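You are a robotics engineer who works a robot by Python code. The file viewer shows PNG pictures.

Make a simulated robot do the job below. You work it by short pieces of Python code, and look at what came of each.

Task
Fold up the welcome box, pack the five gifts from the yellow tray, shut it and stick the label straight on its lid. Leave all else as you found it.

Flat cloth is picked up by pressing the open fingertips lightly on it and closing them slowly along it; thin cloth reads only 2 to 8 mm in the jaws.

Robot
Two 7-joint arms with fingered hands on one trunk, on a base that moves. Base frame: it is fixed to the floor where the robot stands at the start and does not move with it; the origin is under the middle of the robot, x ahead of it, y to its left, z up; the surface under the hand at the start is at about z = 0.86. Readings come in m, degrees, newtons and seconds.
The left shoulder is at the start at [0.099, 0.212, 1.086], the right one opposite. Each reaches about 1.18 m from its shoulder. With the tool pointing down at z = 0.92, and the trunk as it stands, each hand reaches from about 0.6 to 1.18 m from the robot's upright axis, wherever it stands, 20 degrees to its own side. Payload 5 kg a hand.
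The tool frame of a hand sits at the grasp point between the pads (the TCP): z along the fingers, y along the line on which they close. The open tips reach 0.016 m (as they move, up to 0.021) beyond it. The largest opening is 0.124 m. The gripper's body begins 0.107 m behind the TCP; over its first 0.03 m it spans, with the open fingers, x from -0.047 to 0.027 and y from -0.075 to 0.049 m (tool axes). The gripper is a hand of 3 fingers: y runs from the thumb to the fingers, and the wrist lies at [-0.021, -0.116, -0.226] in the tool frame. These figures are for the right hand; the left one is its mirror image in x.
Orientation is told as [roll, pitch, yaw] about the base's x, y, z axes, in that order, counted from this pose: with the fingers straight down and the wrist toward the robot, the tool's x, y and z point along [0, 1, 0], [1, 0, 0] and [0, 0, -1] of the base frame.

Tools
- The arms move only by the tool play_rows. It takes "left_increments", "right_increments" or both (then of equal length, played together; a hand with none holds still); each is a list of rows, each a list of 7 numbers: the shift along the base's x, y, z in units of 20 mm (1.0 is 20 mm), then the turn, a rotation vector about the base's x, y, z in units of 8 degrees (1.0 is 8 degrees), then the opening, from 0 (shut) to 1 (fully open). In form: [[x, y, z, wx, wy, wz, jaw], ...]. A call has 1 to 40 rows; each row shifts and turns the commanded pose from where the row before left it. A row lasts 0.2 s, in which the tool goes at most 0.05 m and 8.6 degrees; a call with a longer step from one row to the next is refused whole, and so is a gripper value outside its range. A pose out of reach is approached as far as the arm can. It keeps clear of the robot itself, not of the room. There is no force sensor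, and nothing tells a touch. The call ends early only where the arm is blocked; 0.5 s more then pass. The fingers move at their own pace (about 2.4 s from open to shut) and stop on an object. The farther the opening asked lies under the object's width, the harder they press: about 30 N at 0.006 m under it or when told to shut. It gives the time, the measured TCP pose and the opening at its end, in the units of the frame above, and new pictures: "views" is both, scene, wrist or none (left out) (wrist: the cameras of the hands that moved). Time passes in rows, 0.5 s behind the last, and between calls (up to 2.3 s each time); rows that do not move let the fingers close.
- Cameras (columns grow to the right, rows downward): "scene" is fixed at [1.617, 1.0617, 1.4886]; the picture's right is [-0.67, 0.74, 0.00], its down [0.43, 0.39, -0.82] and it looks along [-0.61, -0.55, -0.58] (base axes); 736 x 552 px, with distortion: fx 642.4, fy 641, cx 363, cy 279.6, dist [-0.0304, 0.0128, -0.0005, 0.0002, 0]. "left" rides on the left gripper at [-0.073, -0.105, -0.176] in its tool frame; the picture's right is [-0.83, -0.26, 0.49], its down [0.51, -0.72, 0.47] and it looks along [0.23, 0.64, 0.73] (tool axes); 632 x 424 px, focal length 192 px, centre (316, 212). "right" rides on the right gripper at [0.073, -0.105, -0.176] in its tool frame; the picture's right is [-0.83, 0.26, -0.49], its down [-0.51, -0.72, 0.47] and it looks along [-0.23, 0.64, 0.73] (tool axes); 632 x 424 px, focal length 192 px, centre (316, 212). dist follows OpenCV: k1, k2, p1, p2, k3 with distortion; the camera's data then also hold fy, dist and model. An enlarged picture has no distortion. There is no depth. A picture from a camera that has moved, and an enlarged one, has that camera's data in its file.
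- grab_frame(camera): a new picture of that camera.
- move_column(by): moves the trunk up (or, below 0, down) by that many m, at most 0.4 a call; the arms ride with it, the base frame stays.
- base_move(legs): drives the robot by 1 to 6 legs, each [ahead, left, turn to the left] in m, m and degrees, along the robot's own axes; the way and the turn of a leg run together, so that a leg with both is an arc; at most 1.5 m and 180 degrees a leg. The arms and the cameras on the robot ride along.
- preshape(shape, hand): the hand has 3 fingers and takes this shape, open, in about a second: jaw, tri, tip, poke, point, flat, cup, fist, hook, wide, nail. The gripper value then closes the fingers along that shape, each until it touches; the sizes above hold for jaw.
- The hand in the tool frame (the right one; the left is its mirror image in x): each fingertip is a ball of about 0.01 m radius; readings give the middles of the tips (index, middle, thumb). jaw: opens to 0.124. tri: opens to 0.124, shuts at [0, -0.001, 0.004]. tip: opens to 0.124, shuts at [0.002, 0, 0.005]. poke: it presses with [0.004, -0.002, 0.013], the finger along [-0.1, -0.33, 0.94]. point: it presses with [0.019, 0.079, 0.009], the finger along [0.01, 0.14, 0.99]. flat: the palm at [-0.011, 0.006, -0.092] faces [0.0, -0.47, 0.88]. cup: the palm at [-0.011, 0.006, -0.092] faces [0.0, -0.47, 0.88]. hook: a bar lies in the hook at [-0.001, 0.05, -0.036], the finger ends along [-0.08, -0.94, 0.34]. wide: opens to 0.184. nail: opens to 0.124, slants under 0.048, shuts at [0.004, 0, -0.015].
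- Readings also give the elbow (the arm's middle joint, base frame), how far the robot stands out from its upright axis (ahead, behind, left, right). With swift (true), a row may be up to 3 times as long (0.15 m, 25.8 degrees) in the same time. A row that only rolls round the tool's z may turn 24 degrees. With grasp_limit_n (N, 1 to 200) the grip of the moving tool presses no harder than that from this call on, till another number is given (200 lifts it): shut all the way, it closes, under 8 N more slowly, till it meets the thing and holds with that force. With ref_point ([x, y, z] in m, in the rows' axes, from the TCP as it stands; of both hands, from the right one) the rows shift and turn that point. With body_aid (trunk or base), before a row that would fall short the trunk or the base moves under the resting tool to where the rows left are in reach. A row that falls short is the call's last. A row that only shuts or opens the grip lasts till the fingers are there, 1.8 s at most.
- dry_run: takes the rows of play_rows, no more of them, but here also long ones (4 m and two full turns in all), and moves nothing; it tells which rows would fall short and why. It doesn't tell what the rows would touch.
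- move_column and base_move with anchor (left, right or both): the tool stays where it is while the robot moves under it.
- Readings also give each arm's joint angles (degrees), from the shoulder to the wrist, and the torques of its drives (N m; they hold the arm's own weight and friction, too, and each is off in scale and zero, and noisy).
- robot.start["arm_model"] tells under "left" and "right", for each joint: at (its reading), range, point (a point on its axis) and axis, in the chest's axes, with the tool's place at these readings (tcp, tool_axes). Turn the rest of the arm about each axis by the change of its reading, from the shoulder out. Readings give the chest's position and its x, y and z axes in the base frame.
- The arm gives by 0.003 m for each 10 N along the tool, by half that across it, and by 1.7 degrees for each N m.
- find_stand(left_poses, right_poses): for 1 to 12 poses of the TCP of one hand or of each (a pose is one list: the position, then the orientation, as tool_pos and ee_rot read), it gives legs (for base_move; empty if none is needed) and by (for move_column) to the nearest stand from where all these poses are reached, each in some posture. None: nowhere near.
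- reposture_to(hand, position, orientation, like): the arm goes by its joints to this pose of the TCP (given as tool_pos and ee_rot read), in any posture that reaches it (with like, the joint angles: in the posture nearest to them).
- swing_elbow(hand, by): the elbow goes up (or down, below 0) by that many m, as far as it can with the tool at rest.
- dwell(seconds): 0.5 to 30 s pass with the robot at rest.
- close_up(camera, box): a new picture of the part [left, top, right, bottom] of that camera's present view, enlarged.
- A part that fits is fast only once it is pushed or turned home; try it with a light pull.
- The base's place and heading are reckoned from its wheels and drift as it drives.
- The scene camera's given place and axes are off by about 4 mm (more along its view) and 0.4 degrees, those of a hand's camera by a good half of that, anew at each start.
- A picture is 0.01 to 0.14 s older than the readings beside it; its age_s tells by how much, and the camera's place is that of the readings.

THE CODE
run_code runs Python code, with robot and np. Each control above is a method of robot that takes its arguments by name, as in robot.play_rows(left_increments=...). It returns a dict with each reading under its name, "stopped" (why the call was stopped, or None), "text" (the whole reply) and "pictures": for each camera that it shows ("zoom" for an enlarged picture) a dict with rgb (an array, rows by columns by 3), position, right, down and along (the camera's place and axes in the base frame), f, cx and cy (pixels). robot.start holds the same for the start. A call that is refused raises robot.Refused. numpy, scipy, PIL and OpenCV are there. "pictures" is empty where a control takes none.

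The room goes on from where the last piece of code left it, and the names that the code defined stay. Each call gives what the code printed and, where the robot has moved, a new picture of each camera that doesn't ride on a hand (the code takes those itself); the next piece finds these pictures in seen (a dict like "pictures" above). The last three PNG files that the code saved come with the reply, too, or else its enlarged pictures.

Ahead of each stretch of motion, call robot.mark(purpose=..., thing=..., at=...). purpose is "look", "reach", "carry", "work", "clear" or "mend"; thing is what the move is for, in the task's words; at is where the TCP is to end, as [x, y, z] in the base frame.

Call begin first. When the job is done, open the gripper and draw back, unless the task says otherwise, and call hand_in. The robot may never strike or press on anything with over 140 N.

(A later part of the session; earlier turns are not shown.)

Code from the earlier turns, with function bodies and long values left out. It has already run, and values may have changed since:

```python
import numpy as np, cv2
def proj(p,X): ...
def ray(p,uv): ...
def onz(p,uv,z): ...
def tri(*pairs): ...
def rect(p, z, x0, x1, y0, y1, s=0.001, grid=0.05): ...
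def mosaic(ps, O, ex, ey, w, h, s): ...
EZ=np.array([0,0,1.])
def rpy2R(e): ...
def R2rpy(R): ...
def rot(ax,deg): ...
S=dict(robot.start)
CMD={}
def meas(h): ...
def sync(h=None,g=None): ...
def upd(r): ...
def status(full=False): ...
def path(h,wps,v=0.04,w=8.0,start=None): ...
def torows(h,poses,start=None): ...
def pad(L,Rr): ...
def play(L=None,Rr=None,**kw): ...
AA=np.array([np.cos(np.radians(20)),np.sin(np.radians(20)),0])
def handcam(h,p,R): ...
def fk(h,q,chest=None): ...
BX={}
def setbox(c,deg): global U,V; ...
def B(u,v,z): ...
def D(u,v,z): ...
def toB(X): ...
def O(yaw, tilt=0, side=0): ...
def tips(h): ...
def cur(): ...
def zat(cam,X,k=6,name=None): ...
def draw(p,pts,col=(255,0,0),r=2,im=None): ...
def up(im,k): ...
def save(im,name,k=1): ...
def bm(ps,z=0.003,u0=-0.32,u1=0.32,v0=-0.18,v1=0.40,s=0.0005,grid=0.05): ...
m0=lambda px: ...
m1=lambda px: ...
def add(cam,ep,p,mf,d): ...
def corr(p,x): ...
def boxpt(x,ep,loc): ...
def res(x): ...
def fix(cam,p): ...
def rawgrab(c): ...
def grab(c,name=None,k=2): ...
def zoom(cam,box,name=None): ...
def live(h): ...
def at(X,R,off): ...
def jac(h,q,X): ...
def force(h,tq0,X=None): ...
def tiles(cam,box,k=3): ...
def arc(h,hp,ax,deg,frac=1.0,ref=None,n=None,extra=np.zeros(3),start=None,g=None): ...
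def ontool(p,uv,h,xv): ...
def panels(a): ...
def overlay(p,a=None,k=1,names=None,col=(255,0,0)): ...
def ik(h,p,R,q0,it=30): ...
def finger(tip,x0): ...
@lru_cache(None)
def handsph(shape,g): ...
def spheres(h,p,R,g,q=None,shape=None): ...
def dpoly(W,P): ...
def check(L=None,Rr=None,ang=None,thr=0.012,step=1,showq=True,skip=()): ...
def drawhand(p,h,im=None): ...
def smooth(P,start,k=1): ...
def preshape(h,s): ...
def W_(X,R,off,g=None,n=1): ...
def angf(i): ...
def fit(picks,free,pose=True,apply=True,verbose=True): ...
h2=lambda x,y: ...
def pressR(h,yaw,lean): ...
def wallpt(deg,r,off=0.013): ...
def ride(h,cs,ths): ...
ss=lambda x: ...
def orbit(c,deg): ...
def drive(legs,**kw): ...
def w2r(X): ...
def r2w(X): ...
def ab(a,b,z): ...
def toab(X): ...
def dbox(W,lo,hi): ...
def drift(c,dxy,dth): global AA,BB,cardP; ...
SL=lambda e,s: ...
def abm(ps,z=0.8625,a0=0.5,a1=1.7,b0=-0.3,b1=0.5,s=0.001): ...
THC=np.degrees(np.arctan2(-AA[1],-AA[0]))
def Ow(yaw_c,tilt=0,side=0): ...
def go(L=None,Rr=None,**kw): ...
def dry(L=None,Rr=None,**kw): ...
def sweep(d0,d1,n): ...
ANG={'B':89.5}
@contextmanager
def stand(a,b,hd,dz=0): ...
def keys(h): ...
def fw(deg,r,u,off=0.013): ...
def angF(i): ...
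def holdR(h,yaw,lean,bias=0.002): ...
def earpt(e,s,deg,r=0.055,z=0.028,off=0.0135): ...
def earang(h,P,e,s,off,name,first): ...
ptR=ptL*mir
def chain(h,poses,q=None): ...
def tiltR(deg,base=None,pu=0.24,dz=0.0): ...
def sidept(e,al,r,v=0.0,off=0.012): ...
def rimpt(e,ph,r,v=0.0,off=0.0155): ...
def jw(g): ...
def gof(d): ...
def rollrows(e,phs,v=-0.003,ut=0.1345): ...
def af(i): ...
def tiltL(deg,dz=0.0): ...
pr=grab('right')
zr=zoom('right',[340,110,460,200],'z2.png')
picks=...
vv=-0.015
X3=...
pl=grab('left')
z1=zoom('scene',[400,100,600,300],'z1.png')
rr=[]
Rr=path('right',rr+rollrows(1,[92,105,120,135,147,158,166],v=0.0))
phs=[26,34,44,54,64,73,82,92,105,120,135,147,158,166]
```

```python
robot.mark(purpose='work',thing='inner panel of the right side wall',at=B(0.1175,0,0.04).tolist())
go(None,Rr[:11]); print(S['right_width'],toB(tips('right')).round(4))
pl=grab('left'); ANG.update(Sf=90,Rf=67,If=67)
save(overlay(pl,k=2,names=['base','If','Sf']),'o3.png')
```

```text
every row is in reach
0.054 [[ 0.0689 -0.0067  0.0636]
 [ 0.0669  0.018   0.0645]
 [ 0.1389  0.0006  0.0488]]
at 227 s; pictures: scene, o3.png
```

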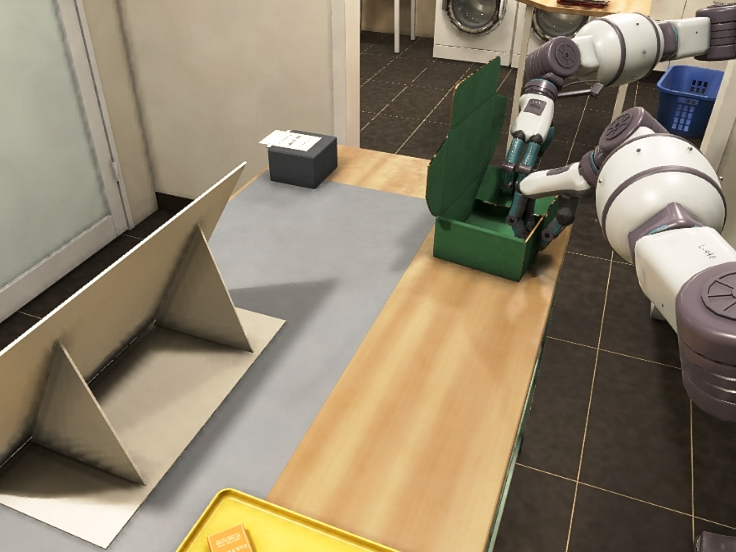

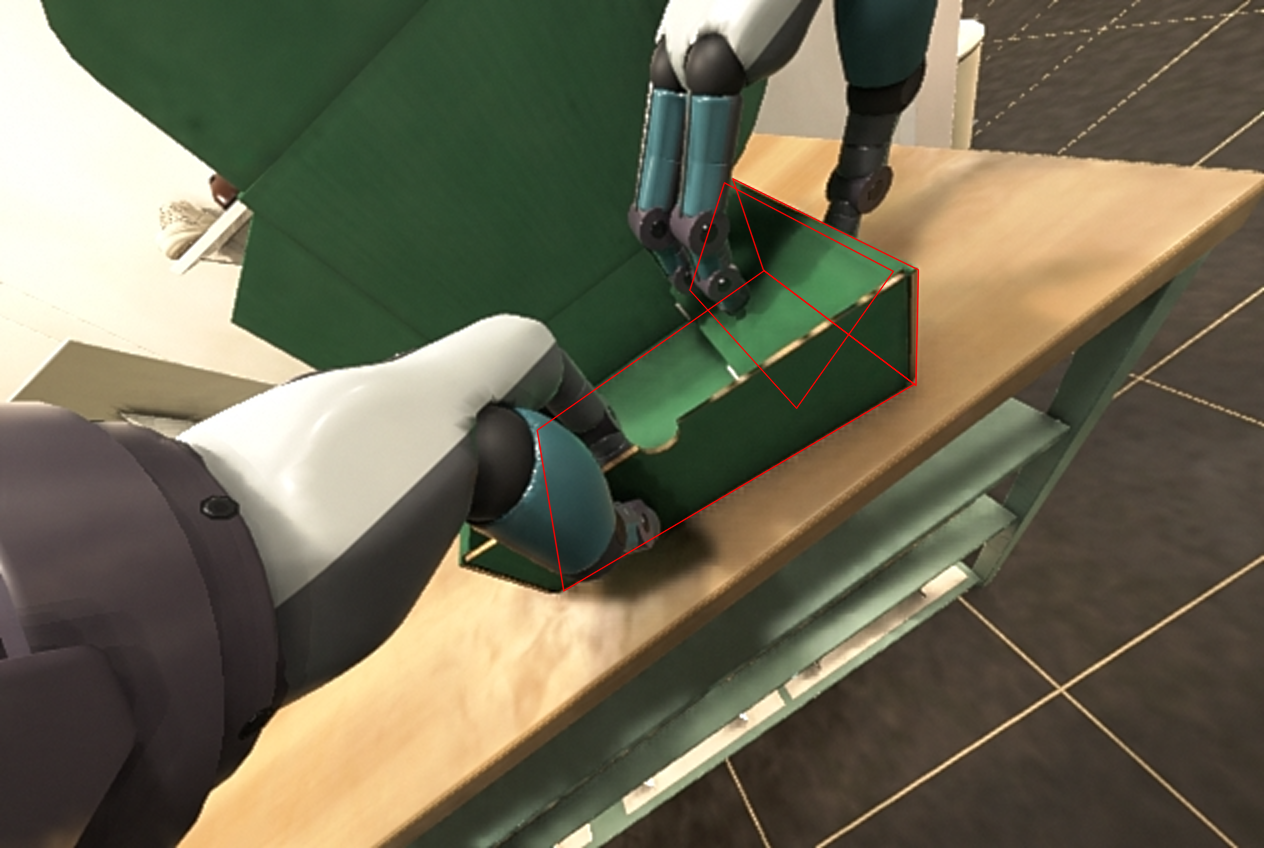

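```python
Rr=path('right',rollrows(1,[147,158,167],v=0.0)+[(B(0.115,0,0.039),O(180,0),0.08,1),(B(0.1155,0,0.039),O(180,0),0.0,2),(B(0.1165,0,0.04),O(180,5),0.0,2),(B(0.1175,0,0.041),O(180,11),0.0,2)])
go(None,Rr); status(); print(toB(tips('right')).round(4))
ANG.update(Sf=90,Rf=90,If=90)
zl=zoom('left',[320,70,480,210]); save(overlay(zl,k=2,names=['base','If']),'o3.png')
```

```text
every row is in reach
t 231.7 stopped None
left [0.7215 0.6786 0.8973] [ -0.1  -2.9 -79.8] w 0.0018 err mm [-1.5 -2.6  2.1] deg [ 0.1  0.1 -0.4]
   q [90.1, 47.8, -82.3, 127.7, 32.5, -77.0, 71.9] elb [1.0717, 1.0728, 1.1166]
right [0.5838 0.5635 0.9   ] [ -0.1 -10.6  14. ] w 0.0241 err mm [-1.5 -0.7 -1.2] deg [-0.2  0.4  0.1]
   q [90.8, 51.1, -77.0, 101.1, 107.1, -49.6, -47.6] elb [0.0373, 0.6888, 1.1367]
[[ 0.0947 -0.0076  0.0391]
 [ 0.0947  0.0163  0.0394]
 [ 0.1326 -0.0013  0.037 ]]
at 232 s; pictures: scene, o3.png
```

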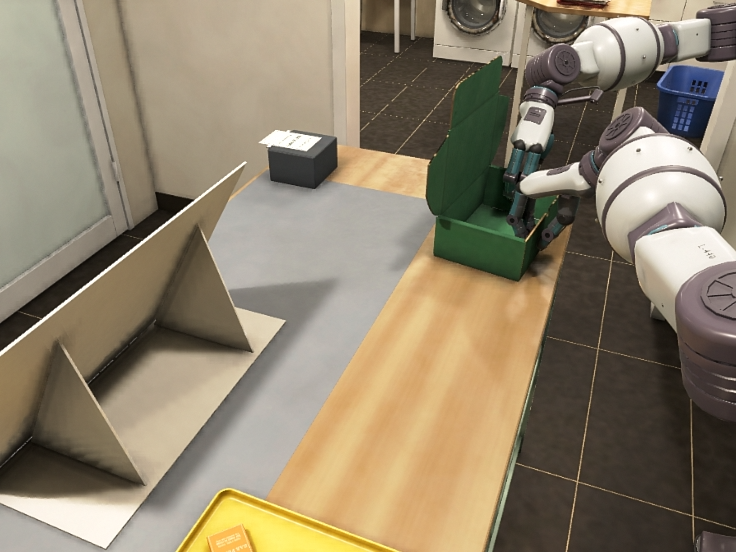

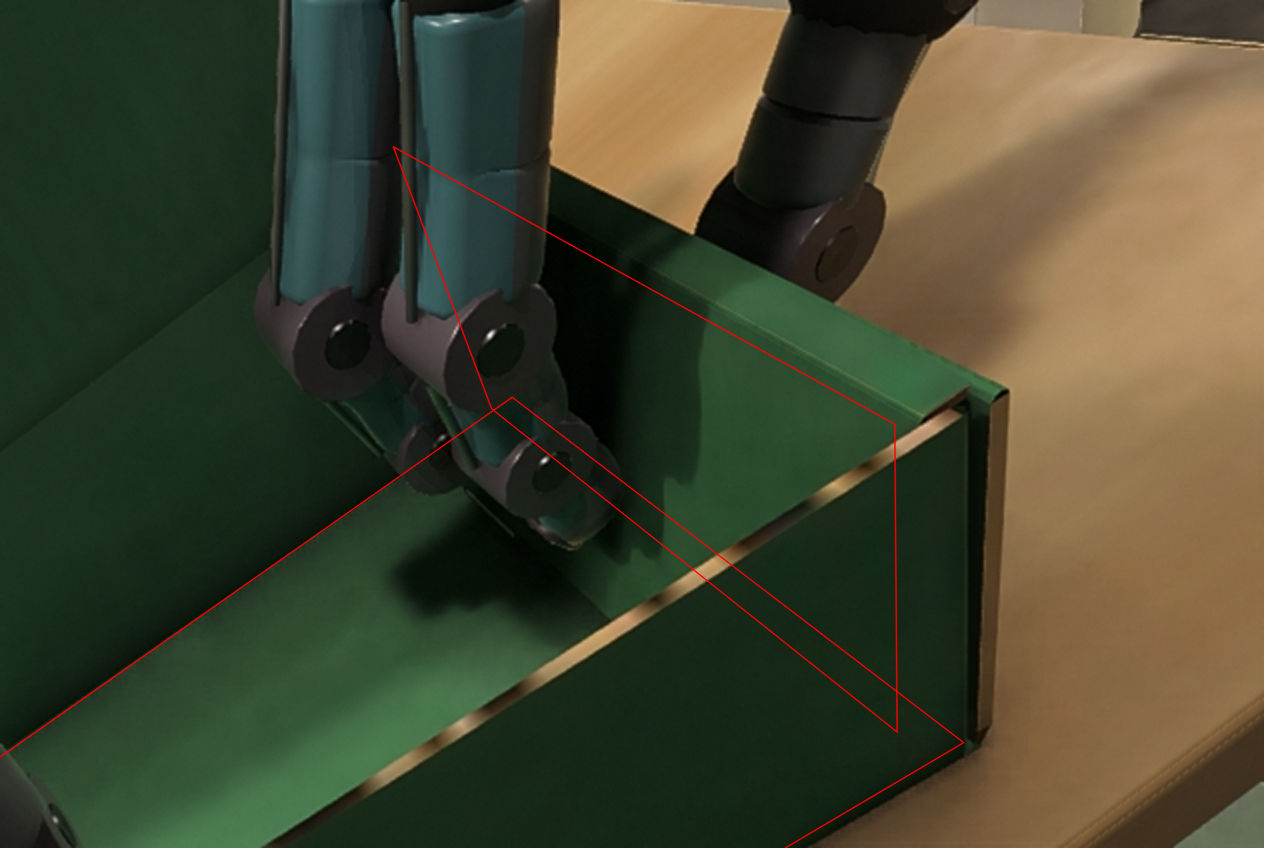

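```python
Rr=path('right',[(B(0.1185,0,0.043),O(180,15),0.0,2),(B(0.1195,0,0.0455),O(180,20),0.0,2)])
go(None,Rr); status(True); print(toB(tips('right')).round(4))
zl=zoom('left',[320,70,480,210]); save(overlay(zl,k=2,names=['base','If']),'o3.png')
```

```text
every row is in reach
t 234.1 stopped None
left [0.7223 0.6784 0.8991] [  0.   -3.  -79.6] w 0.0018 err mm [-0.7 -2.8  3.9] deg [-0.  -0.  -0.2]
   q [90.2, 47.9, -82.3, 127.9, 32.5, -77.2, 71.9] elb [1.076, 1.0743, 1.118]
   tips [[-0.0061, 0.0067, 0.0032], [0.0143, 0.0059, 0.0045], [-0.0002, -0.0099, 0.0032]] tq [32.81, 7.52, 18.33, 7.83, -0.58, 0.59, -0.17]
right [0.5819 0.5614 0.904 ] [ -0.2 -19.4  14. ] w 0.0129 err mm [-1.4 -2.3 -1.7] deg [-0.3  0.5  0. ]
   q [85.8, 52.9, -72.6, 100.1, 116.6, -46.5, -57.8] elb [0.0198, 0.7064, 1.1141]
   tips [[0.0079, 0.0165, 0.0051], [-0.0147, 0.0179, 0.004], [0.0, -0.0068, 0.0012]] tq [22.44, 12.06, 24.22, 4.81, 1.56, 0.13, 0.19]
[[ 0.1042 -0.006   0.0444]
 [ 0.1032  0.0166  0.046 ]
 [ 0.1274  0.0019  0.0404]]
at 234 s; pictures: scene, o3.png
```

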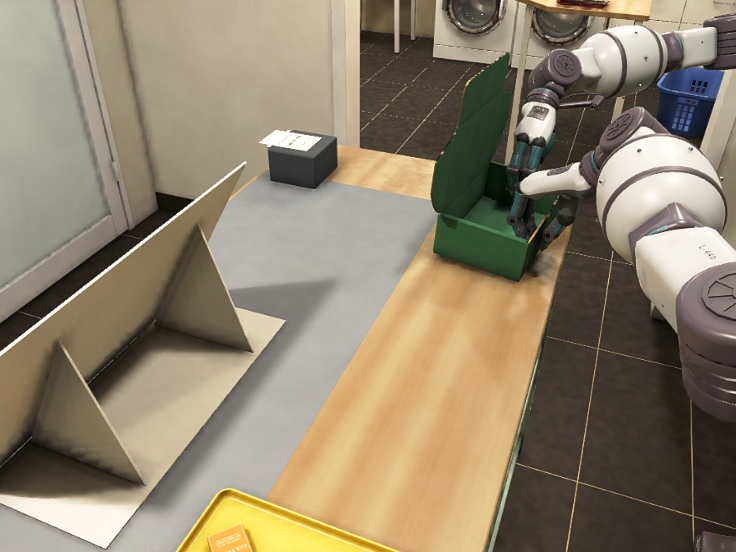

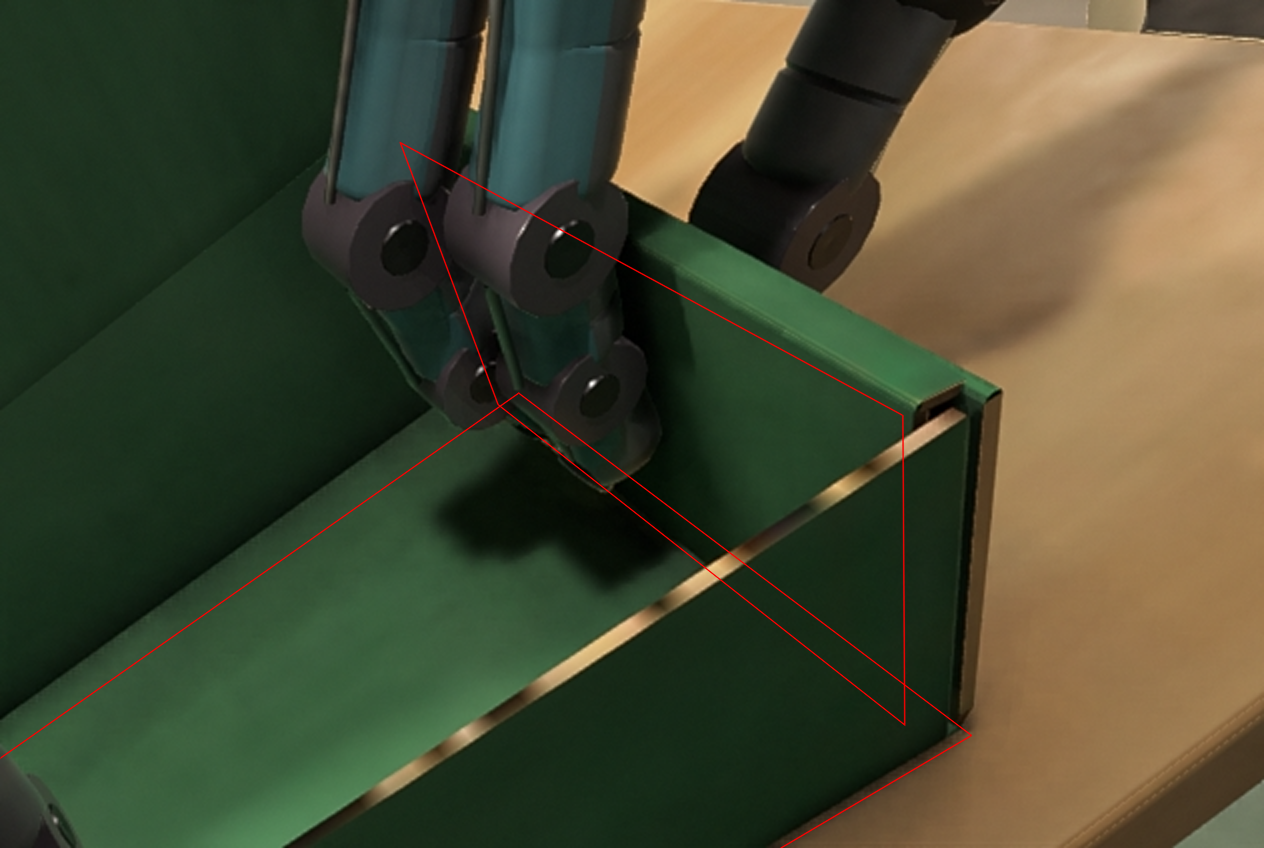

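```python
Rr=path('right',[(B(0.118,0,0.042),O(180,13),0.0,1),(B(0.117,0,0.0385),O(180,6),0.0,2),(None,None,0.35,1)])
go(None,Rr); status(); print(toB(tips('right')).round(4))
zl=zoom('left',[320,70,480,210]); save(overlay(zl,k=2,names=['base','If']),'o3.png')
zs=zoom('scene',[420,140,580,290],'z1.png')
zt=zoom('scene',[150,440,480,552],'z2.png')
```

```text
every row is in reach
t 236.6 stopped None
left [0.7218 0.6781 0.8988] [  0.   -2.9 -79.7] w 0.0013 err mm [-1.2 -3.1  3.6] deg [ 0.1  0.  -0.3]
   q [90.0, 47.9, -82.4, 127.8, 32.5, -77.1, 71.9] elb [1.073, 1.0722, 1.1199]
right [0.5829 0.5646 0.8981] [-0.1 -5.9 14.3] w 0.0437 err mm [-2.8  0.3 -0.6] deg [-0.1  0.1  0.4]
   q [94.2, 49.9, -80.3, 101.0, 103.7, -51.7, -43.6] elb [0.0509, 0.6835, 1.1487]
[[ 0.0877 -0.0093  0.0357]
 [ 0.0871  0.0133  0.0364]
 [ 0.1511 -0.0009  0.0317]]
at 237 s; pictures: scene, o3.png, z1.png, z2.png
```

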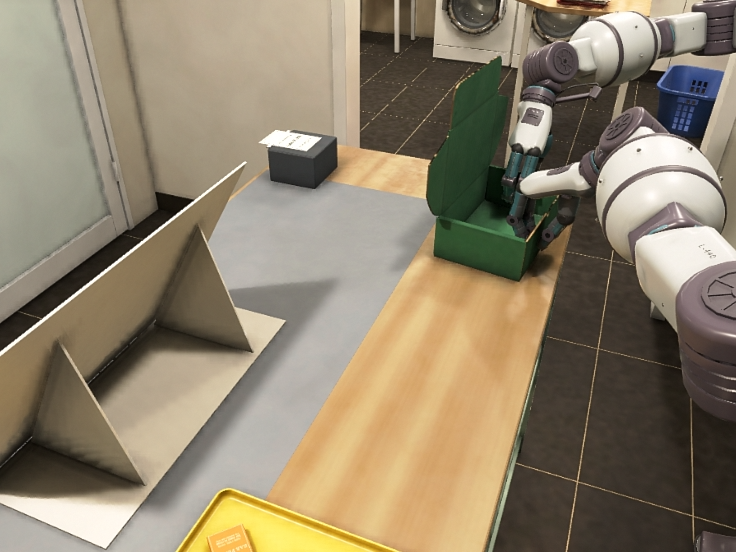

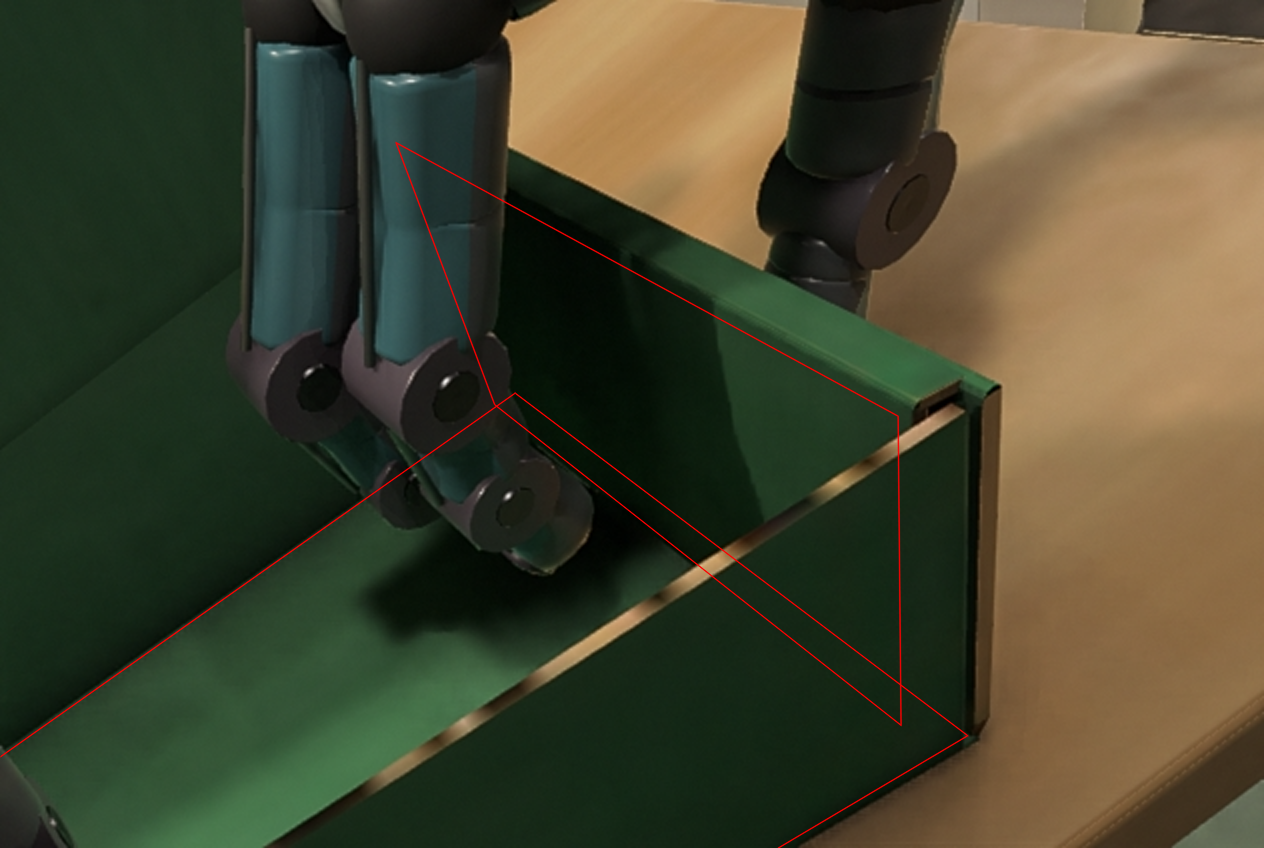

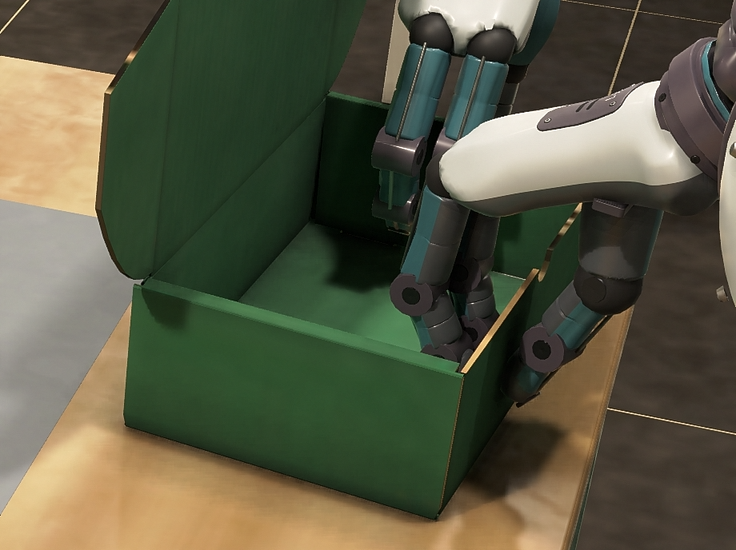

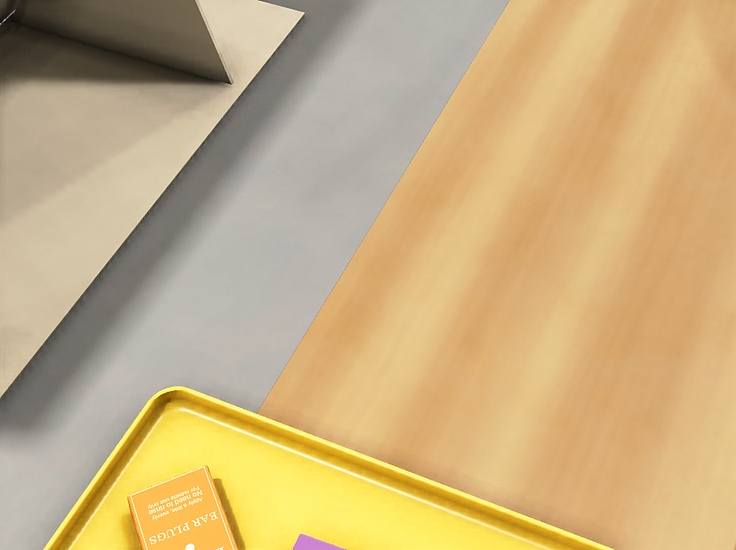

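```python
print({k:S[k] for k in S if 'stand' in k or 'robot' in k})
sync('right'); CMD['right'][2]=0.35
p,R,g=CMD['right']
Rr=path('right',[(p+EZ*0.04,O(180,5),0.4,1),(B(0.122,-0.002,0.125),O(180,3),0.45,1),(B(0.20,-0.035,0.165),O(172,10),0.5,3)]); Rr=Rr[:2]+smooth(Rr[2:],Rr[1])
C3=BX['c'].copy(); TH3=THC
n=4; s_=[ss((i+1)/n) for i in range(n)]
Lr=ride('left',[BX['c']+EZ*0.004*min(1,3*s) for s in s_],[BX['th']+(TH3+1-BX['th'])*s for s in s_])
L=[CMD['left']]*3+Lr
check(L,Rr,thr=0.008,skip=['F'])
robot.mark(purpose='carry',thing='welcome box',at=(L[-1][0]+AA*0.45).tolist())
go(L,Rr); setbox(C3,TH3)
x,y,hd=S['robot x, y, heading']; d=rot(EZ,-hd)@(AA*0.45)
f_,dth=drive([[float(d[0]),float(d[1]),0.0]])
setbox(f_(BX['c']),BX['th']+dth); status(); print(toab(BX['c']))
pl=grab('left'); pr=grab('right'); ps=grab('scene')
save(overlay(pl,k=2),'o3.png'); save(overlay(pr,k=2),'o2.png'); save(overlay(ps,k=2),'o1.png')
```

```text
{'robot x, y, heading': [0.429, 1.2392, -69.1], 'stands out': [0.755, 0.26, 0.623, 0.641]}
left 7 q [ 90.  44. -83. 129.  30. -86.  81.] elbowB [-0.4601 -0.3576  0.2501]
right 7 q [ 99.  65. -75. 113. 109. -52. -35.] elbowB [ 0.6941 -0.3192  0.3464]
every row is in reach
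base [0.8662, 1.4087, -68.6] a,b 1.3246299625704732 0.9899967637626634 None
t 243.3 stopped None
left [1.1402 0.8495 0.8999] [ -0.2  -3.1 -71.2] w 0.0004 err mm [-11.   -6.3   0.7] deg [-0.2  0.2 -1.1]
   q [89.9, 44.4, -82.4, 128.7, 30.0, -86.1, 81.0] elb [1.4934, 1.2188, 1.107]
right [0.9301 0.7459 1.0245] [ 0.1 -9.9  5.3] w 0.0607 err mm [-9.5 -2.5 -0.7] deg [ 0.1  0.1 -1.1]
   q [99.3, 64.5, -74.9, 113.4, 108.6, -52.4, -34.6] elb [0.3836, 0.9053, 1.2042]
[1.2947 0.2851 0.8602]
at 243 s; pictures: scene, o3.png, o2.png, o1.png
```

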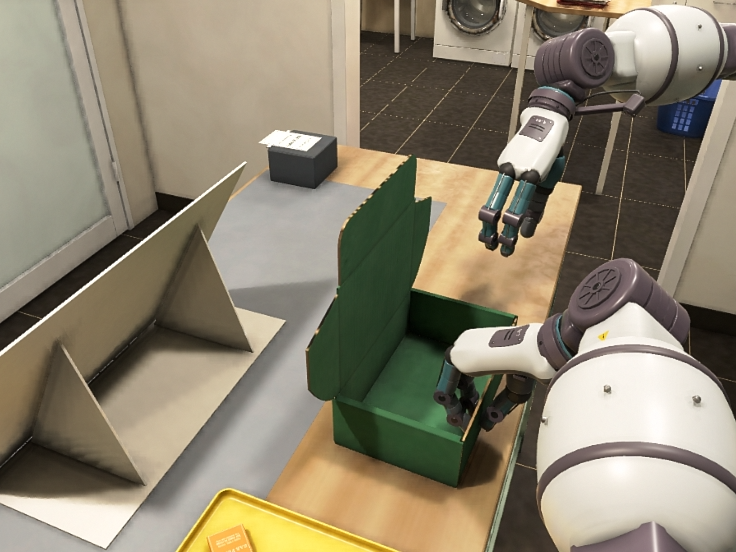

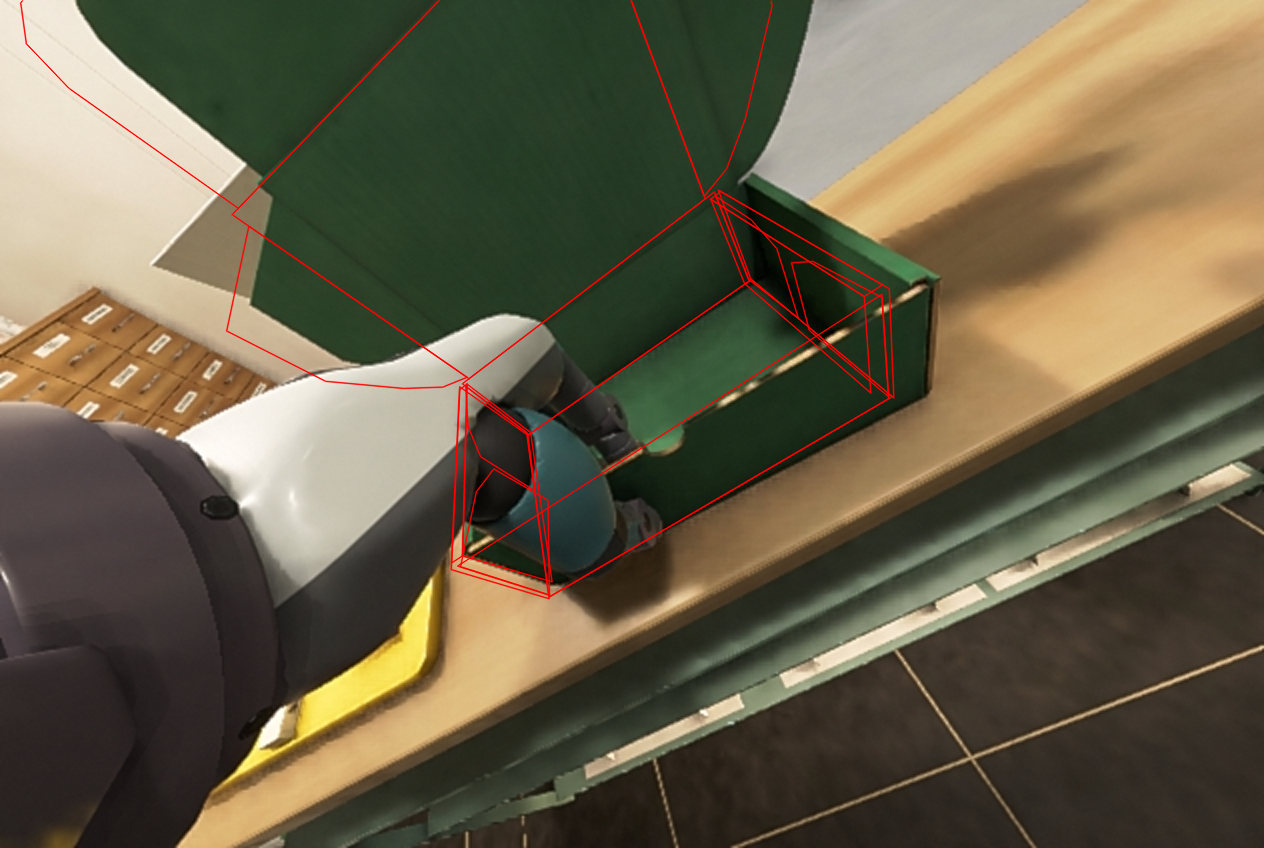

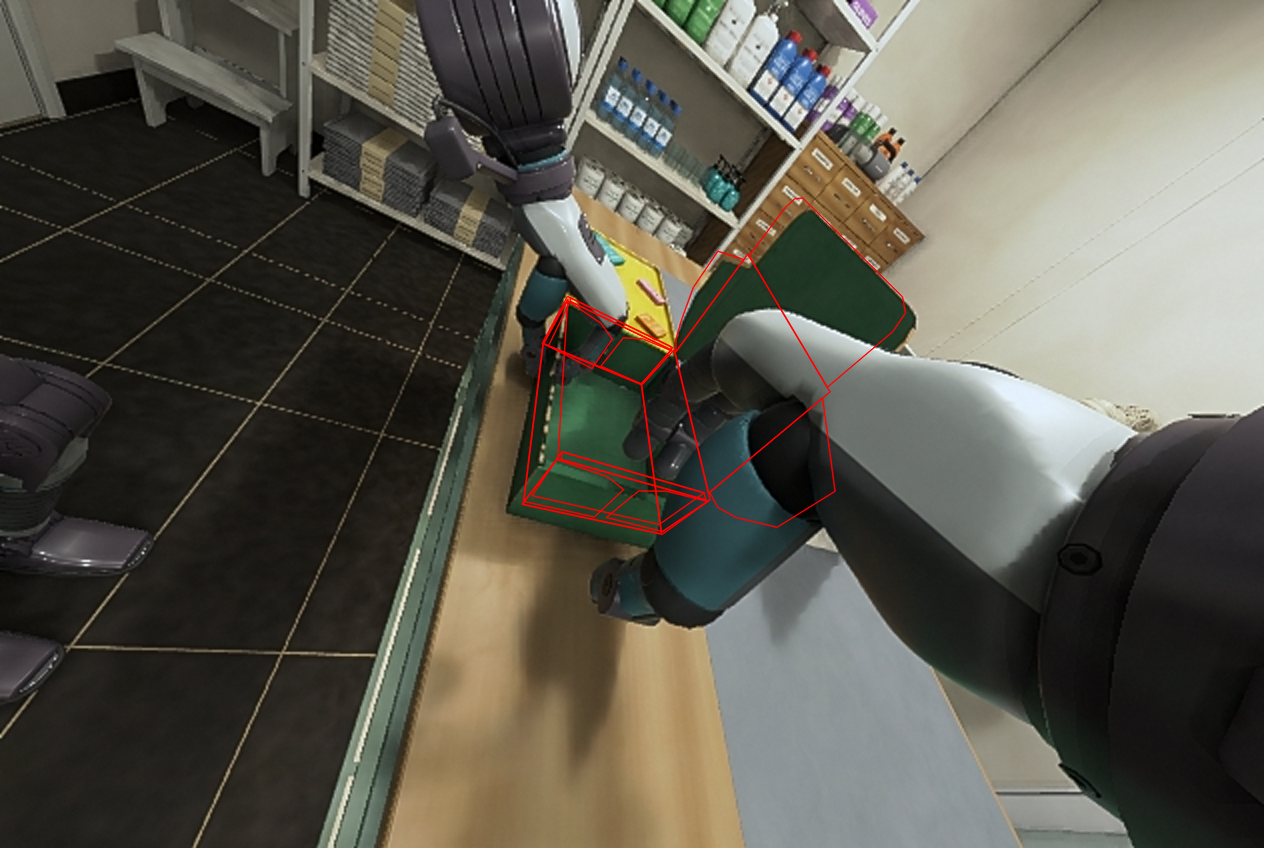

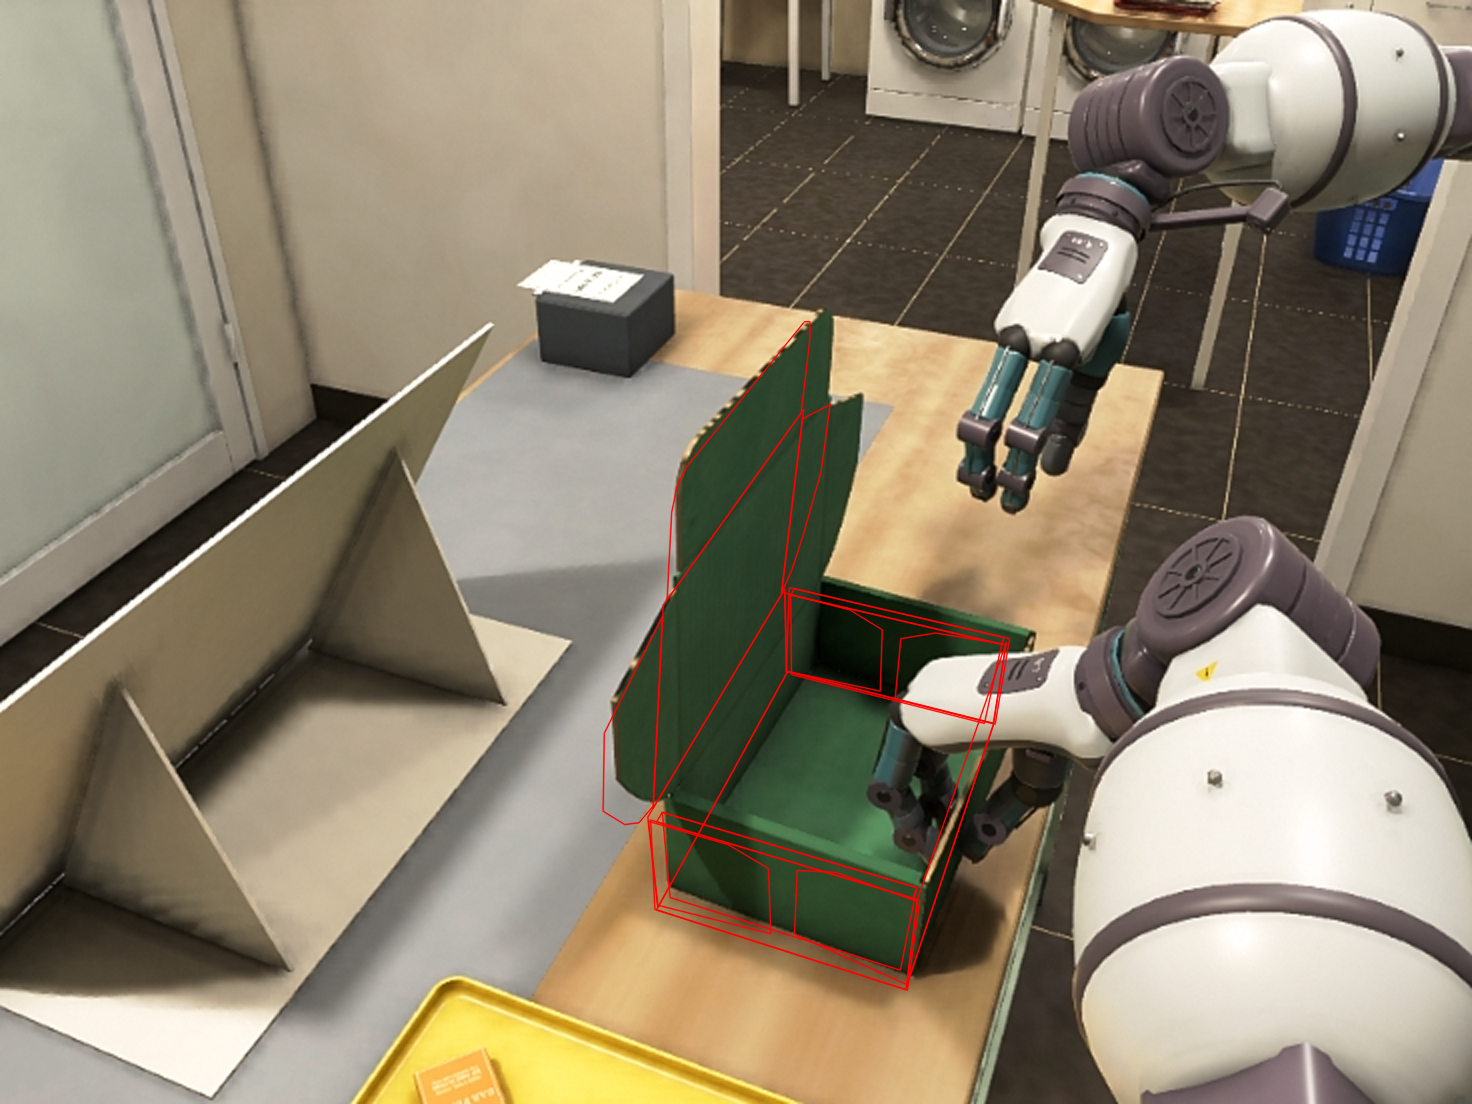

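```python
sync('left'); CMD['left'][2]=0.0; sync('right'); CMD['right'][2]=0.5
zl=zoom('left',[340,70,500,215]); zr=zoom('right',[235,130,375,290]); zs=zoom('scene',[290,190,560,500])
save(zl['rgb'],'z1.png',2); save(zr['rgb'],'z2.png',2); save(zs['rgb'],'z3.png',2)
```

```text
at 243 s; pictures: z1.png, z2.png, z3.png
```

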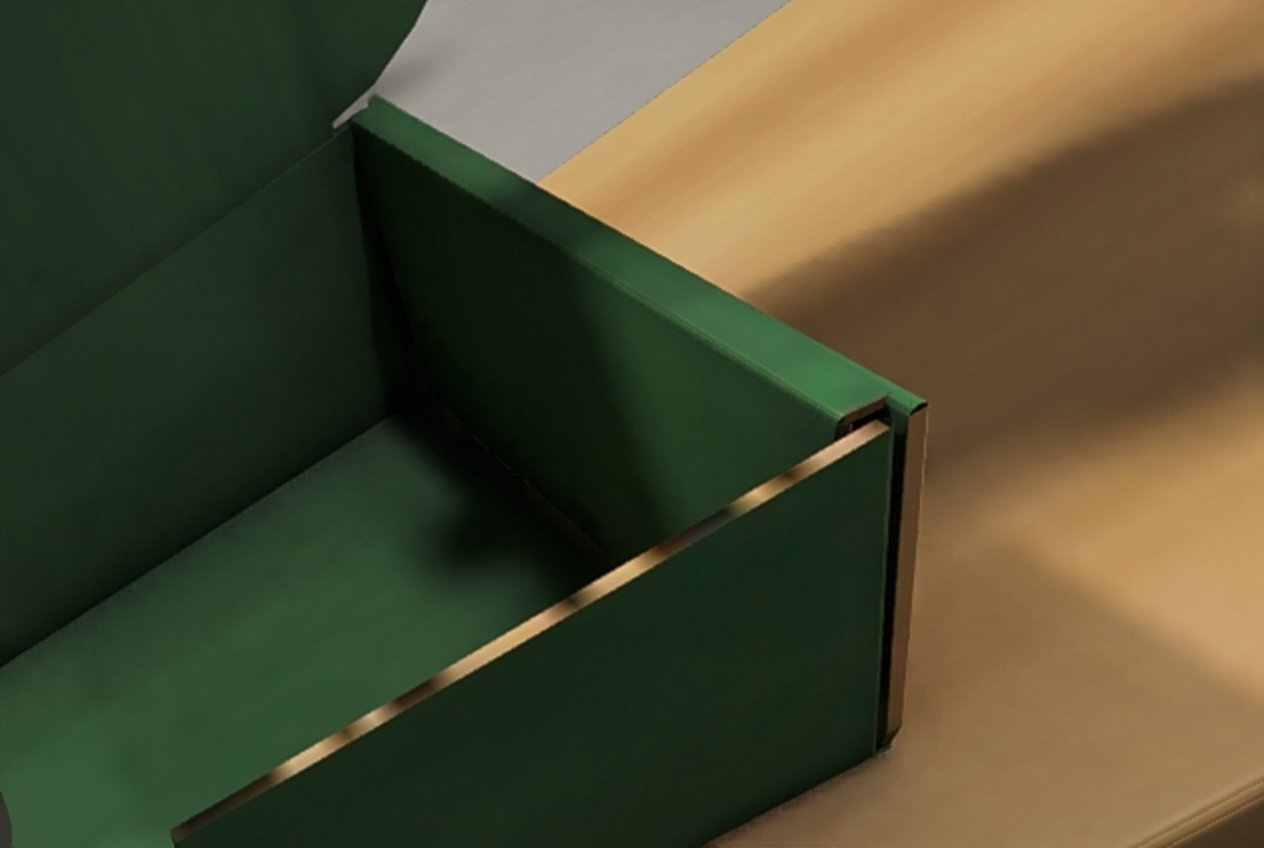

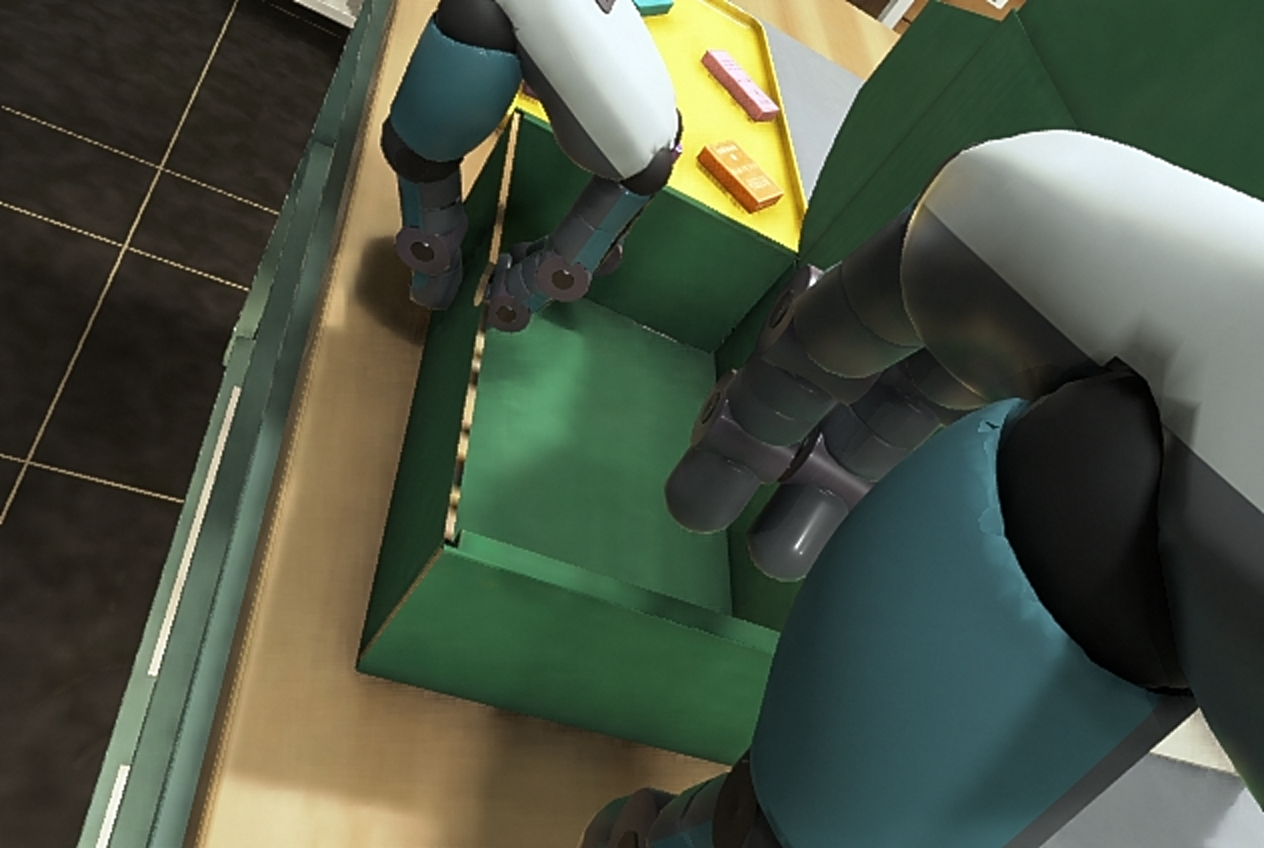

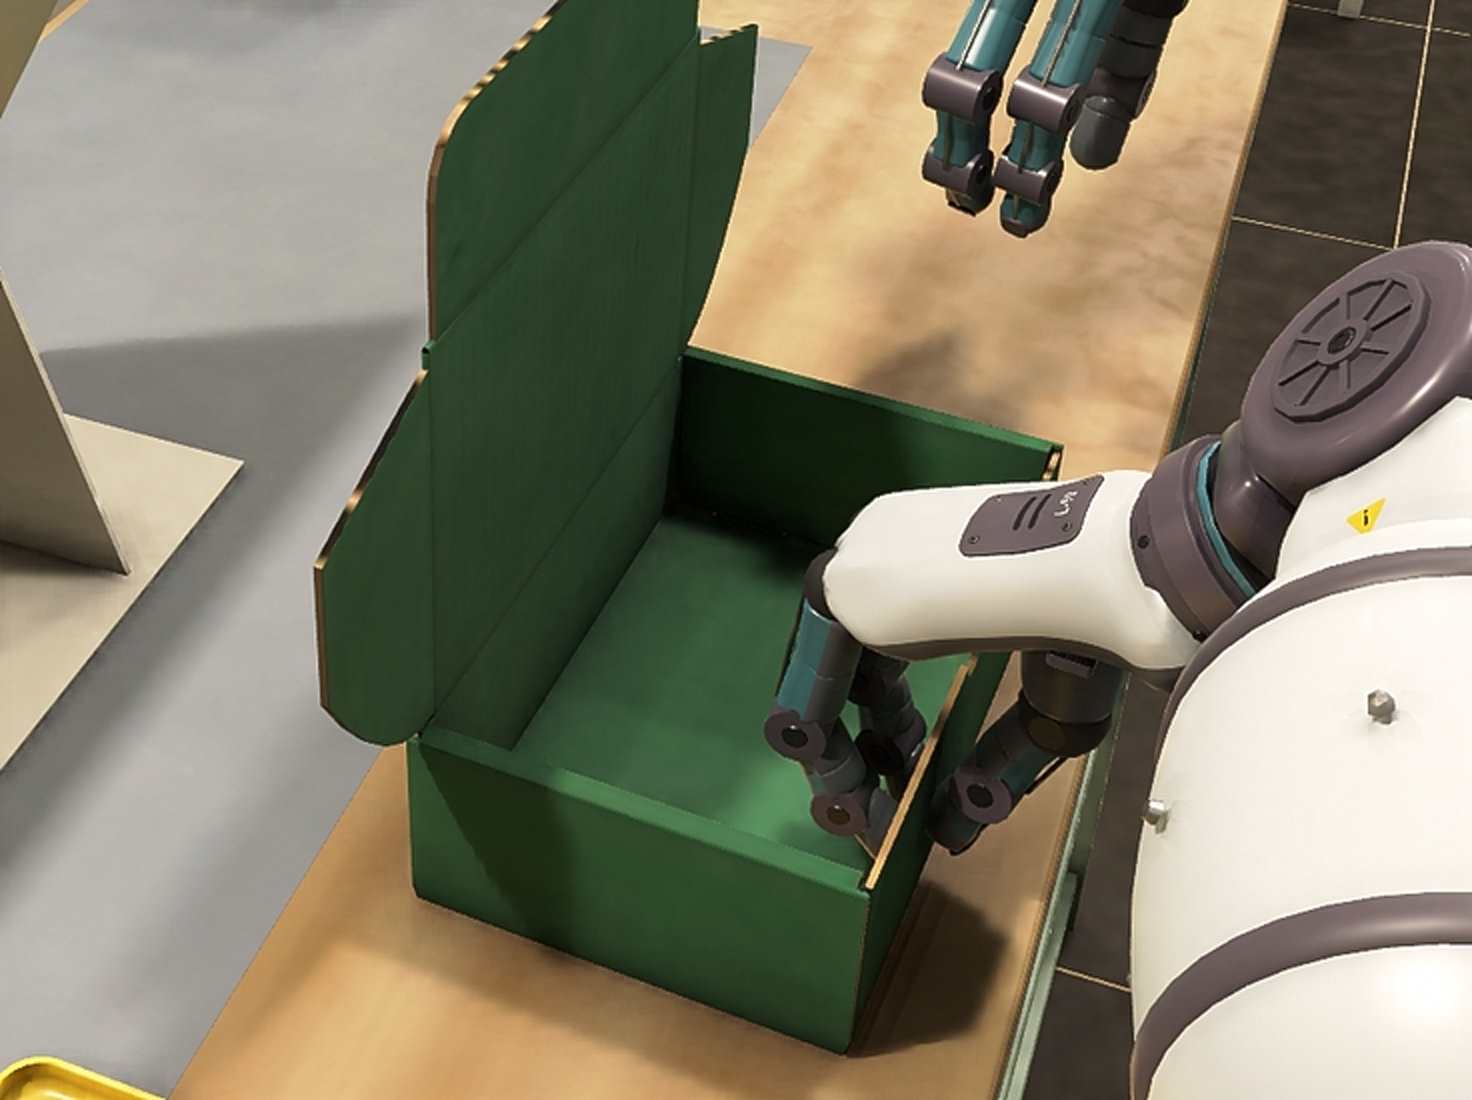

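```python
CT=lambda e,s:(e*0.1235,s*0.0798,0.0835); CB=lambda e,s:(e*0.1235,s*0.0798,0.001)
hp=[(zl,CT(1,-1),0,h2(927,404)),(zl,CT(1,1),0,h2(372,97)),(zl,CB(1,-1),0,h2(893,744)),(zr,CB(1,-1),0,h2(357,668)),(zr,CT(1,-1),0,h2(443,546)),(zr,(-0.1194,-0.080,0.0805),0,h2(516,113))]
fit(hp,[]); cH,tH=BX['c'].copy(),BX['th']
sp=[(zs,CB(-1,1),0,h2(416,895)),(zs,CB(-1,-1),0,h2(845,1054)),(zs,CT(-1,-1),0,h2(868,895)),(zs,CT(1,-1),0,h2(1062,446)),(zs,CT(-1,1),0,h2(408,742)),(zs,CT(1,1),0,h2(688,347))]
fit(sp,[]); cS,tS=BX['c'].copy(),BX['th']
print((cH-cS).round(4),tH-tS)
drift(cS,(cH-cS)[:2],tH-tS); THC+=tH-tS; setbox(cH,tH)
print(toab(BX['c']),BX['th']-THC, toab(np.r_[S['robot x, y, heading'][:2],0]), np.degrees(np.arctan2(-AA[1],-AA[0])),THC)
ps=grab('scene'); zs=zoom('scene',[290,190,560,500])
fit([(zs,'dn',4,h2(320,566)),(zs,'df',4,h2(756,25)),(zs,'L',3,h2(427,348))],['L'],pose=False); 
im=abm([pr],a0=0.9,a1=2.0); save(np.vstack([im,abm([ps],a0=0.9,a1=2.0)]),'o1.png')
```

```text
dxy,dth [-15.1  -0.3  -2.9] {} res mm [ 0.1  0.2 -0.2 -1.   0.9  3.1  0.2  1.4  2.6 -0.6 -0.1 -0.4]
dxy,dth [-3.4  2.6 -0.8] {} res mm [-0.3  1.5  0.   2.7  0.   0.1  1.3 -0.6  0.4 -2.6 -1.5 -2.4]
[ 0.0034 -0.0026  0.    ] 0.8168490855906896
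[1.2783 0.2941 0.8602] -3.213712187653101 [1.2836 0.9895 0.    ] -157.54378450378908 -157.54378450378908
dxy,dth [0. 0. 0.] {'L': 5.4} res mm [-1.3  0.9  0.1  0.7 -0.1  2. ]
at 243 s; pictures: o1.png
```

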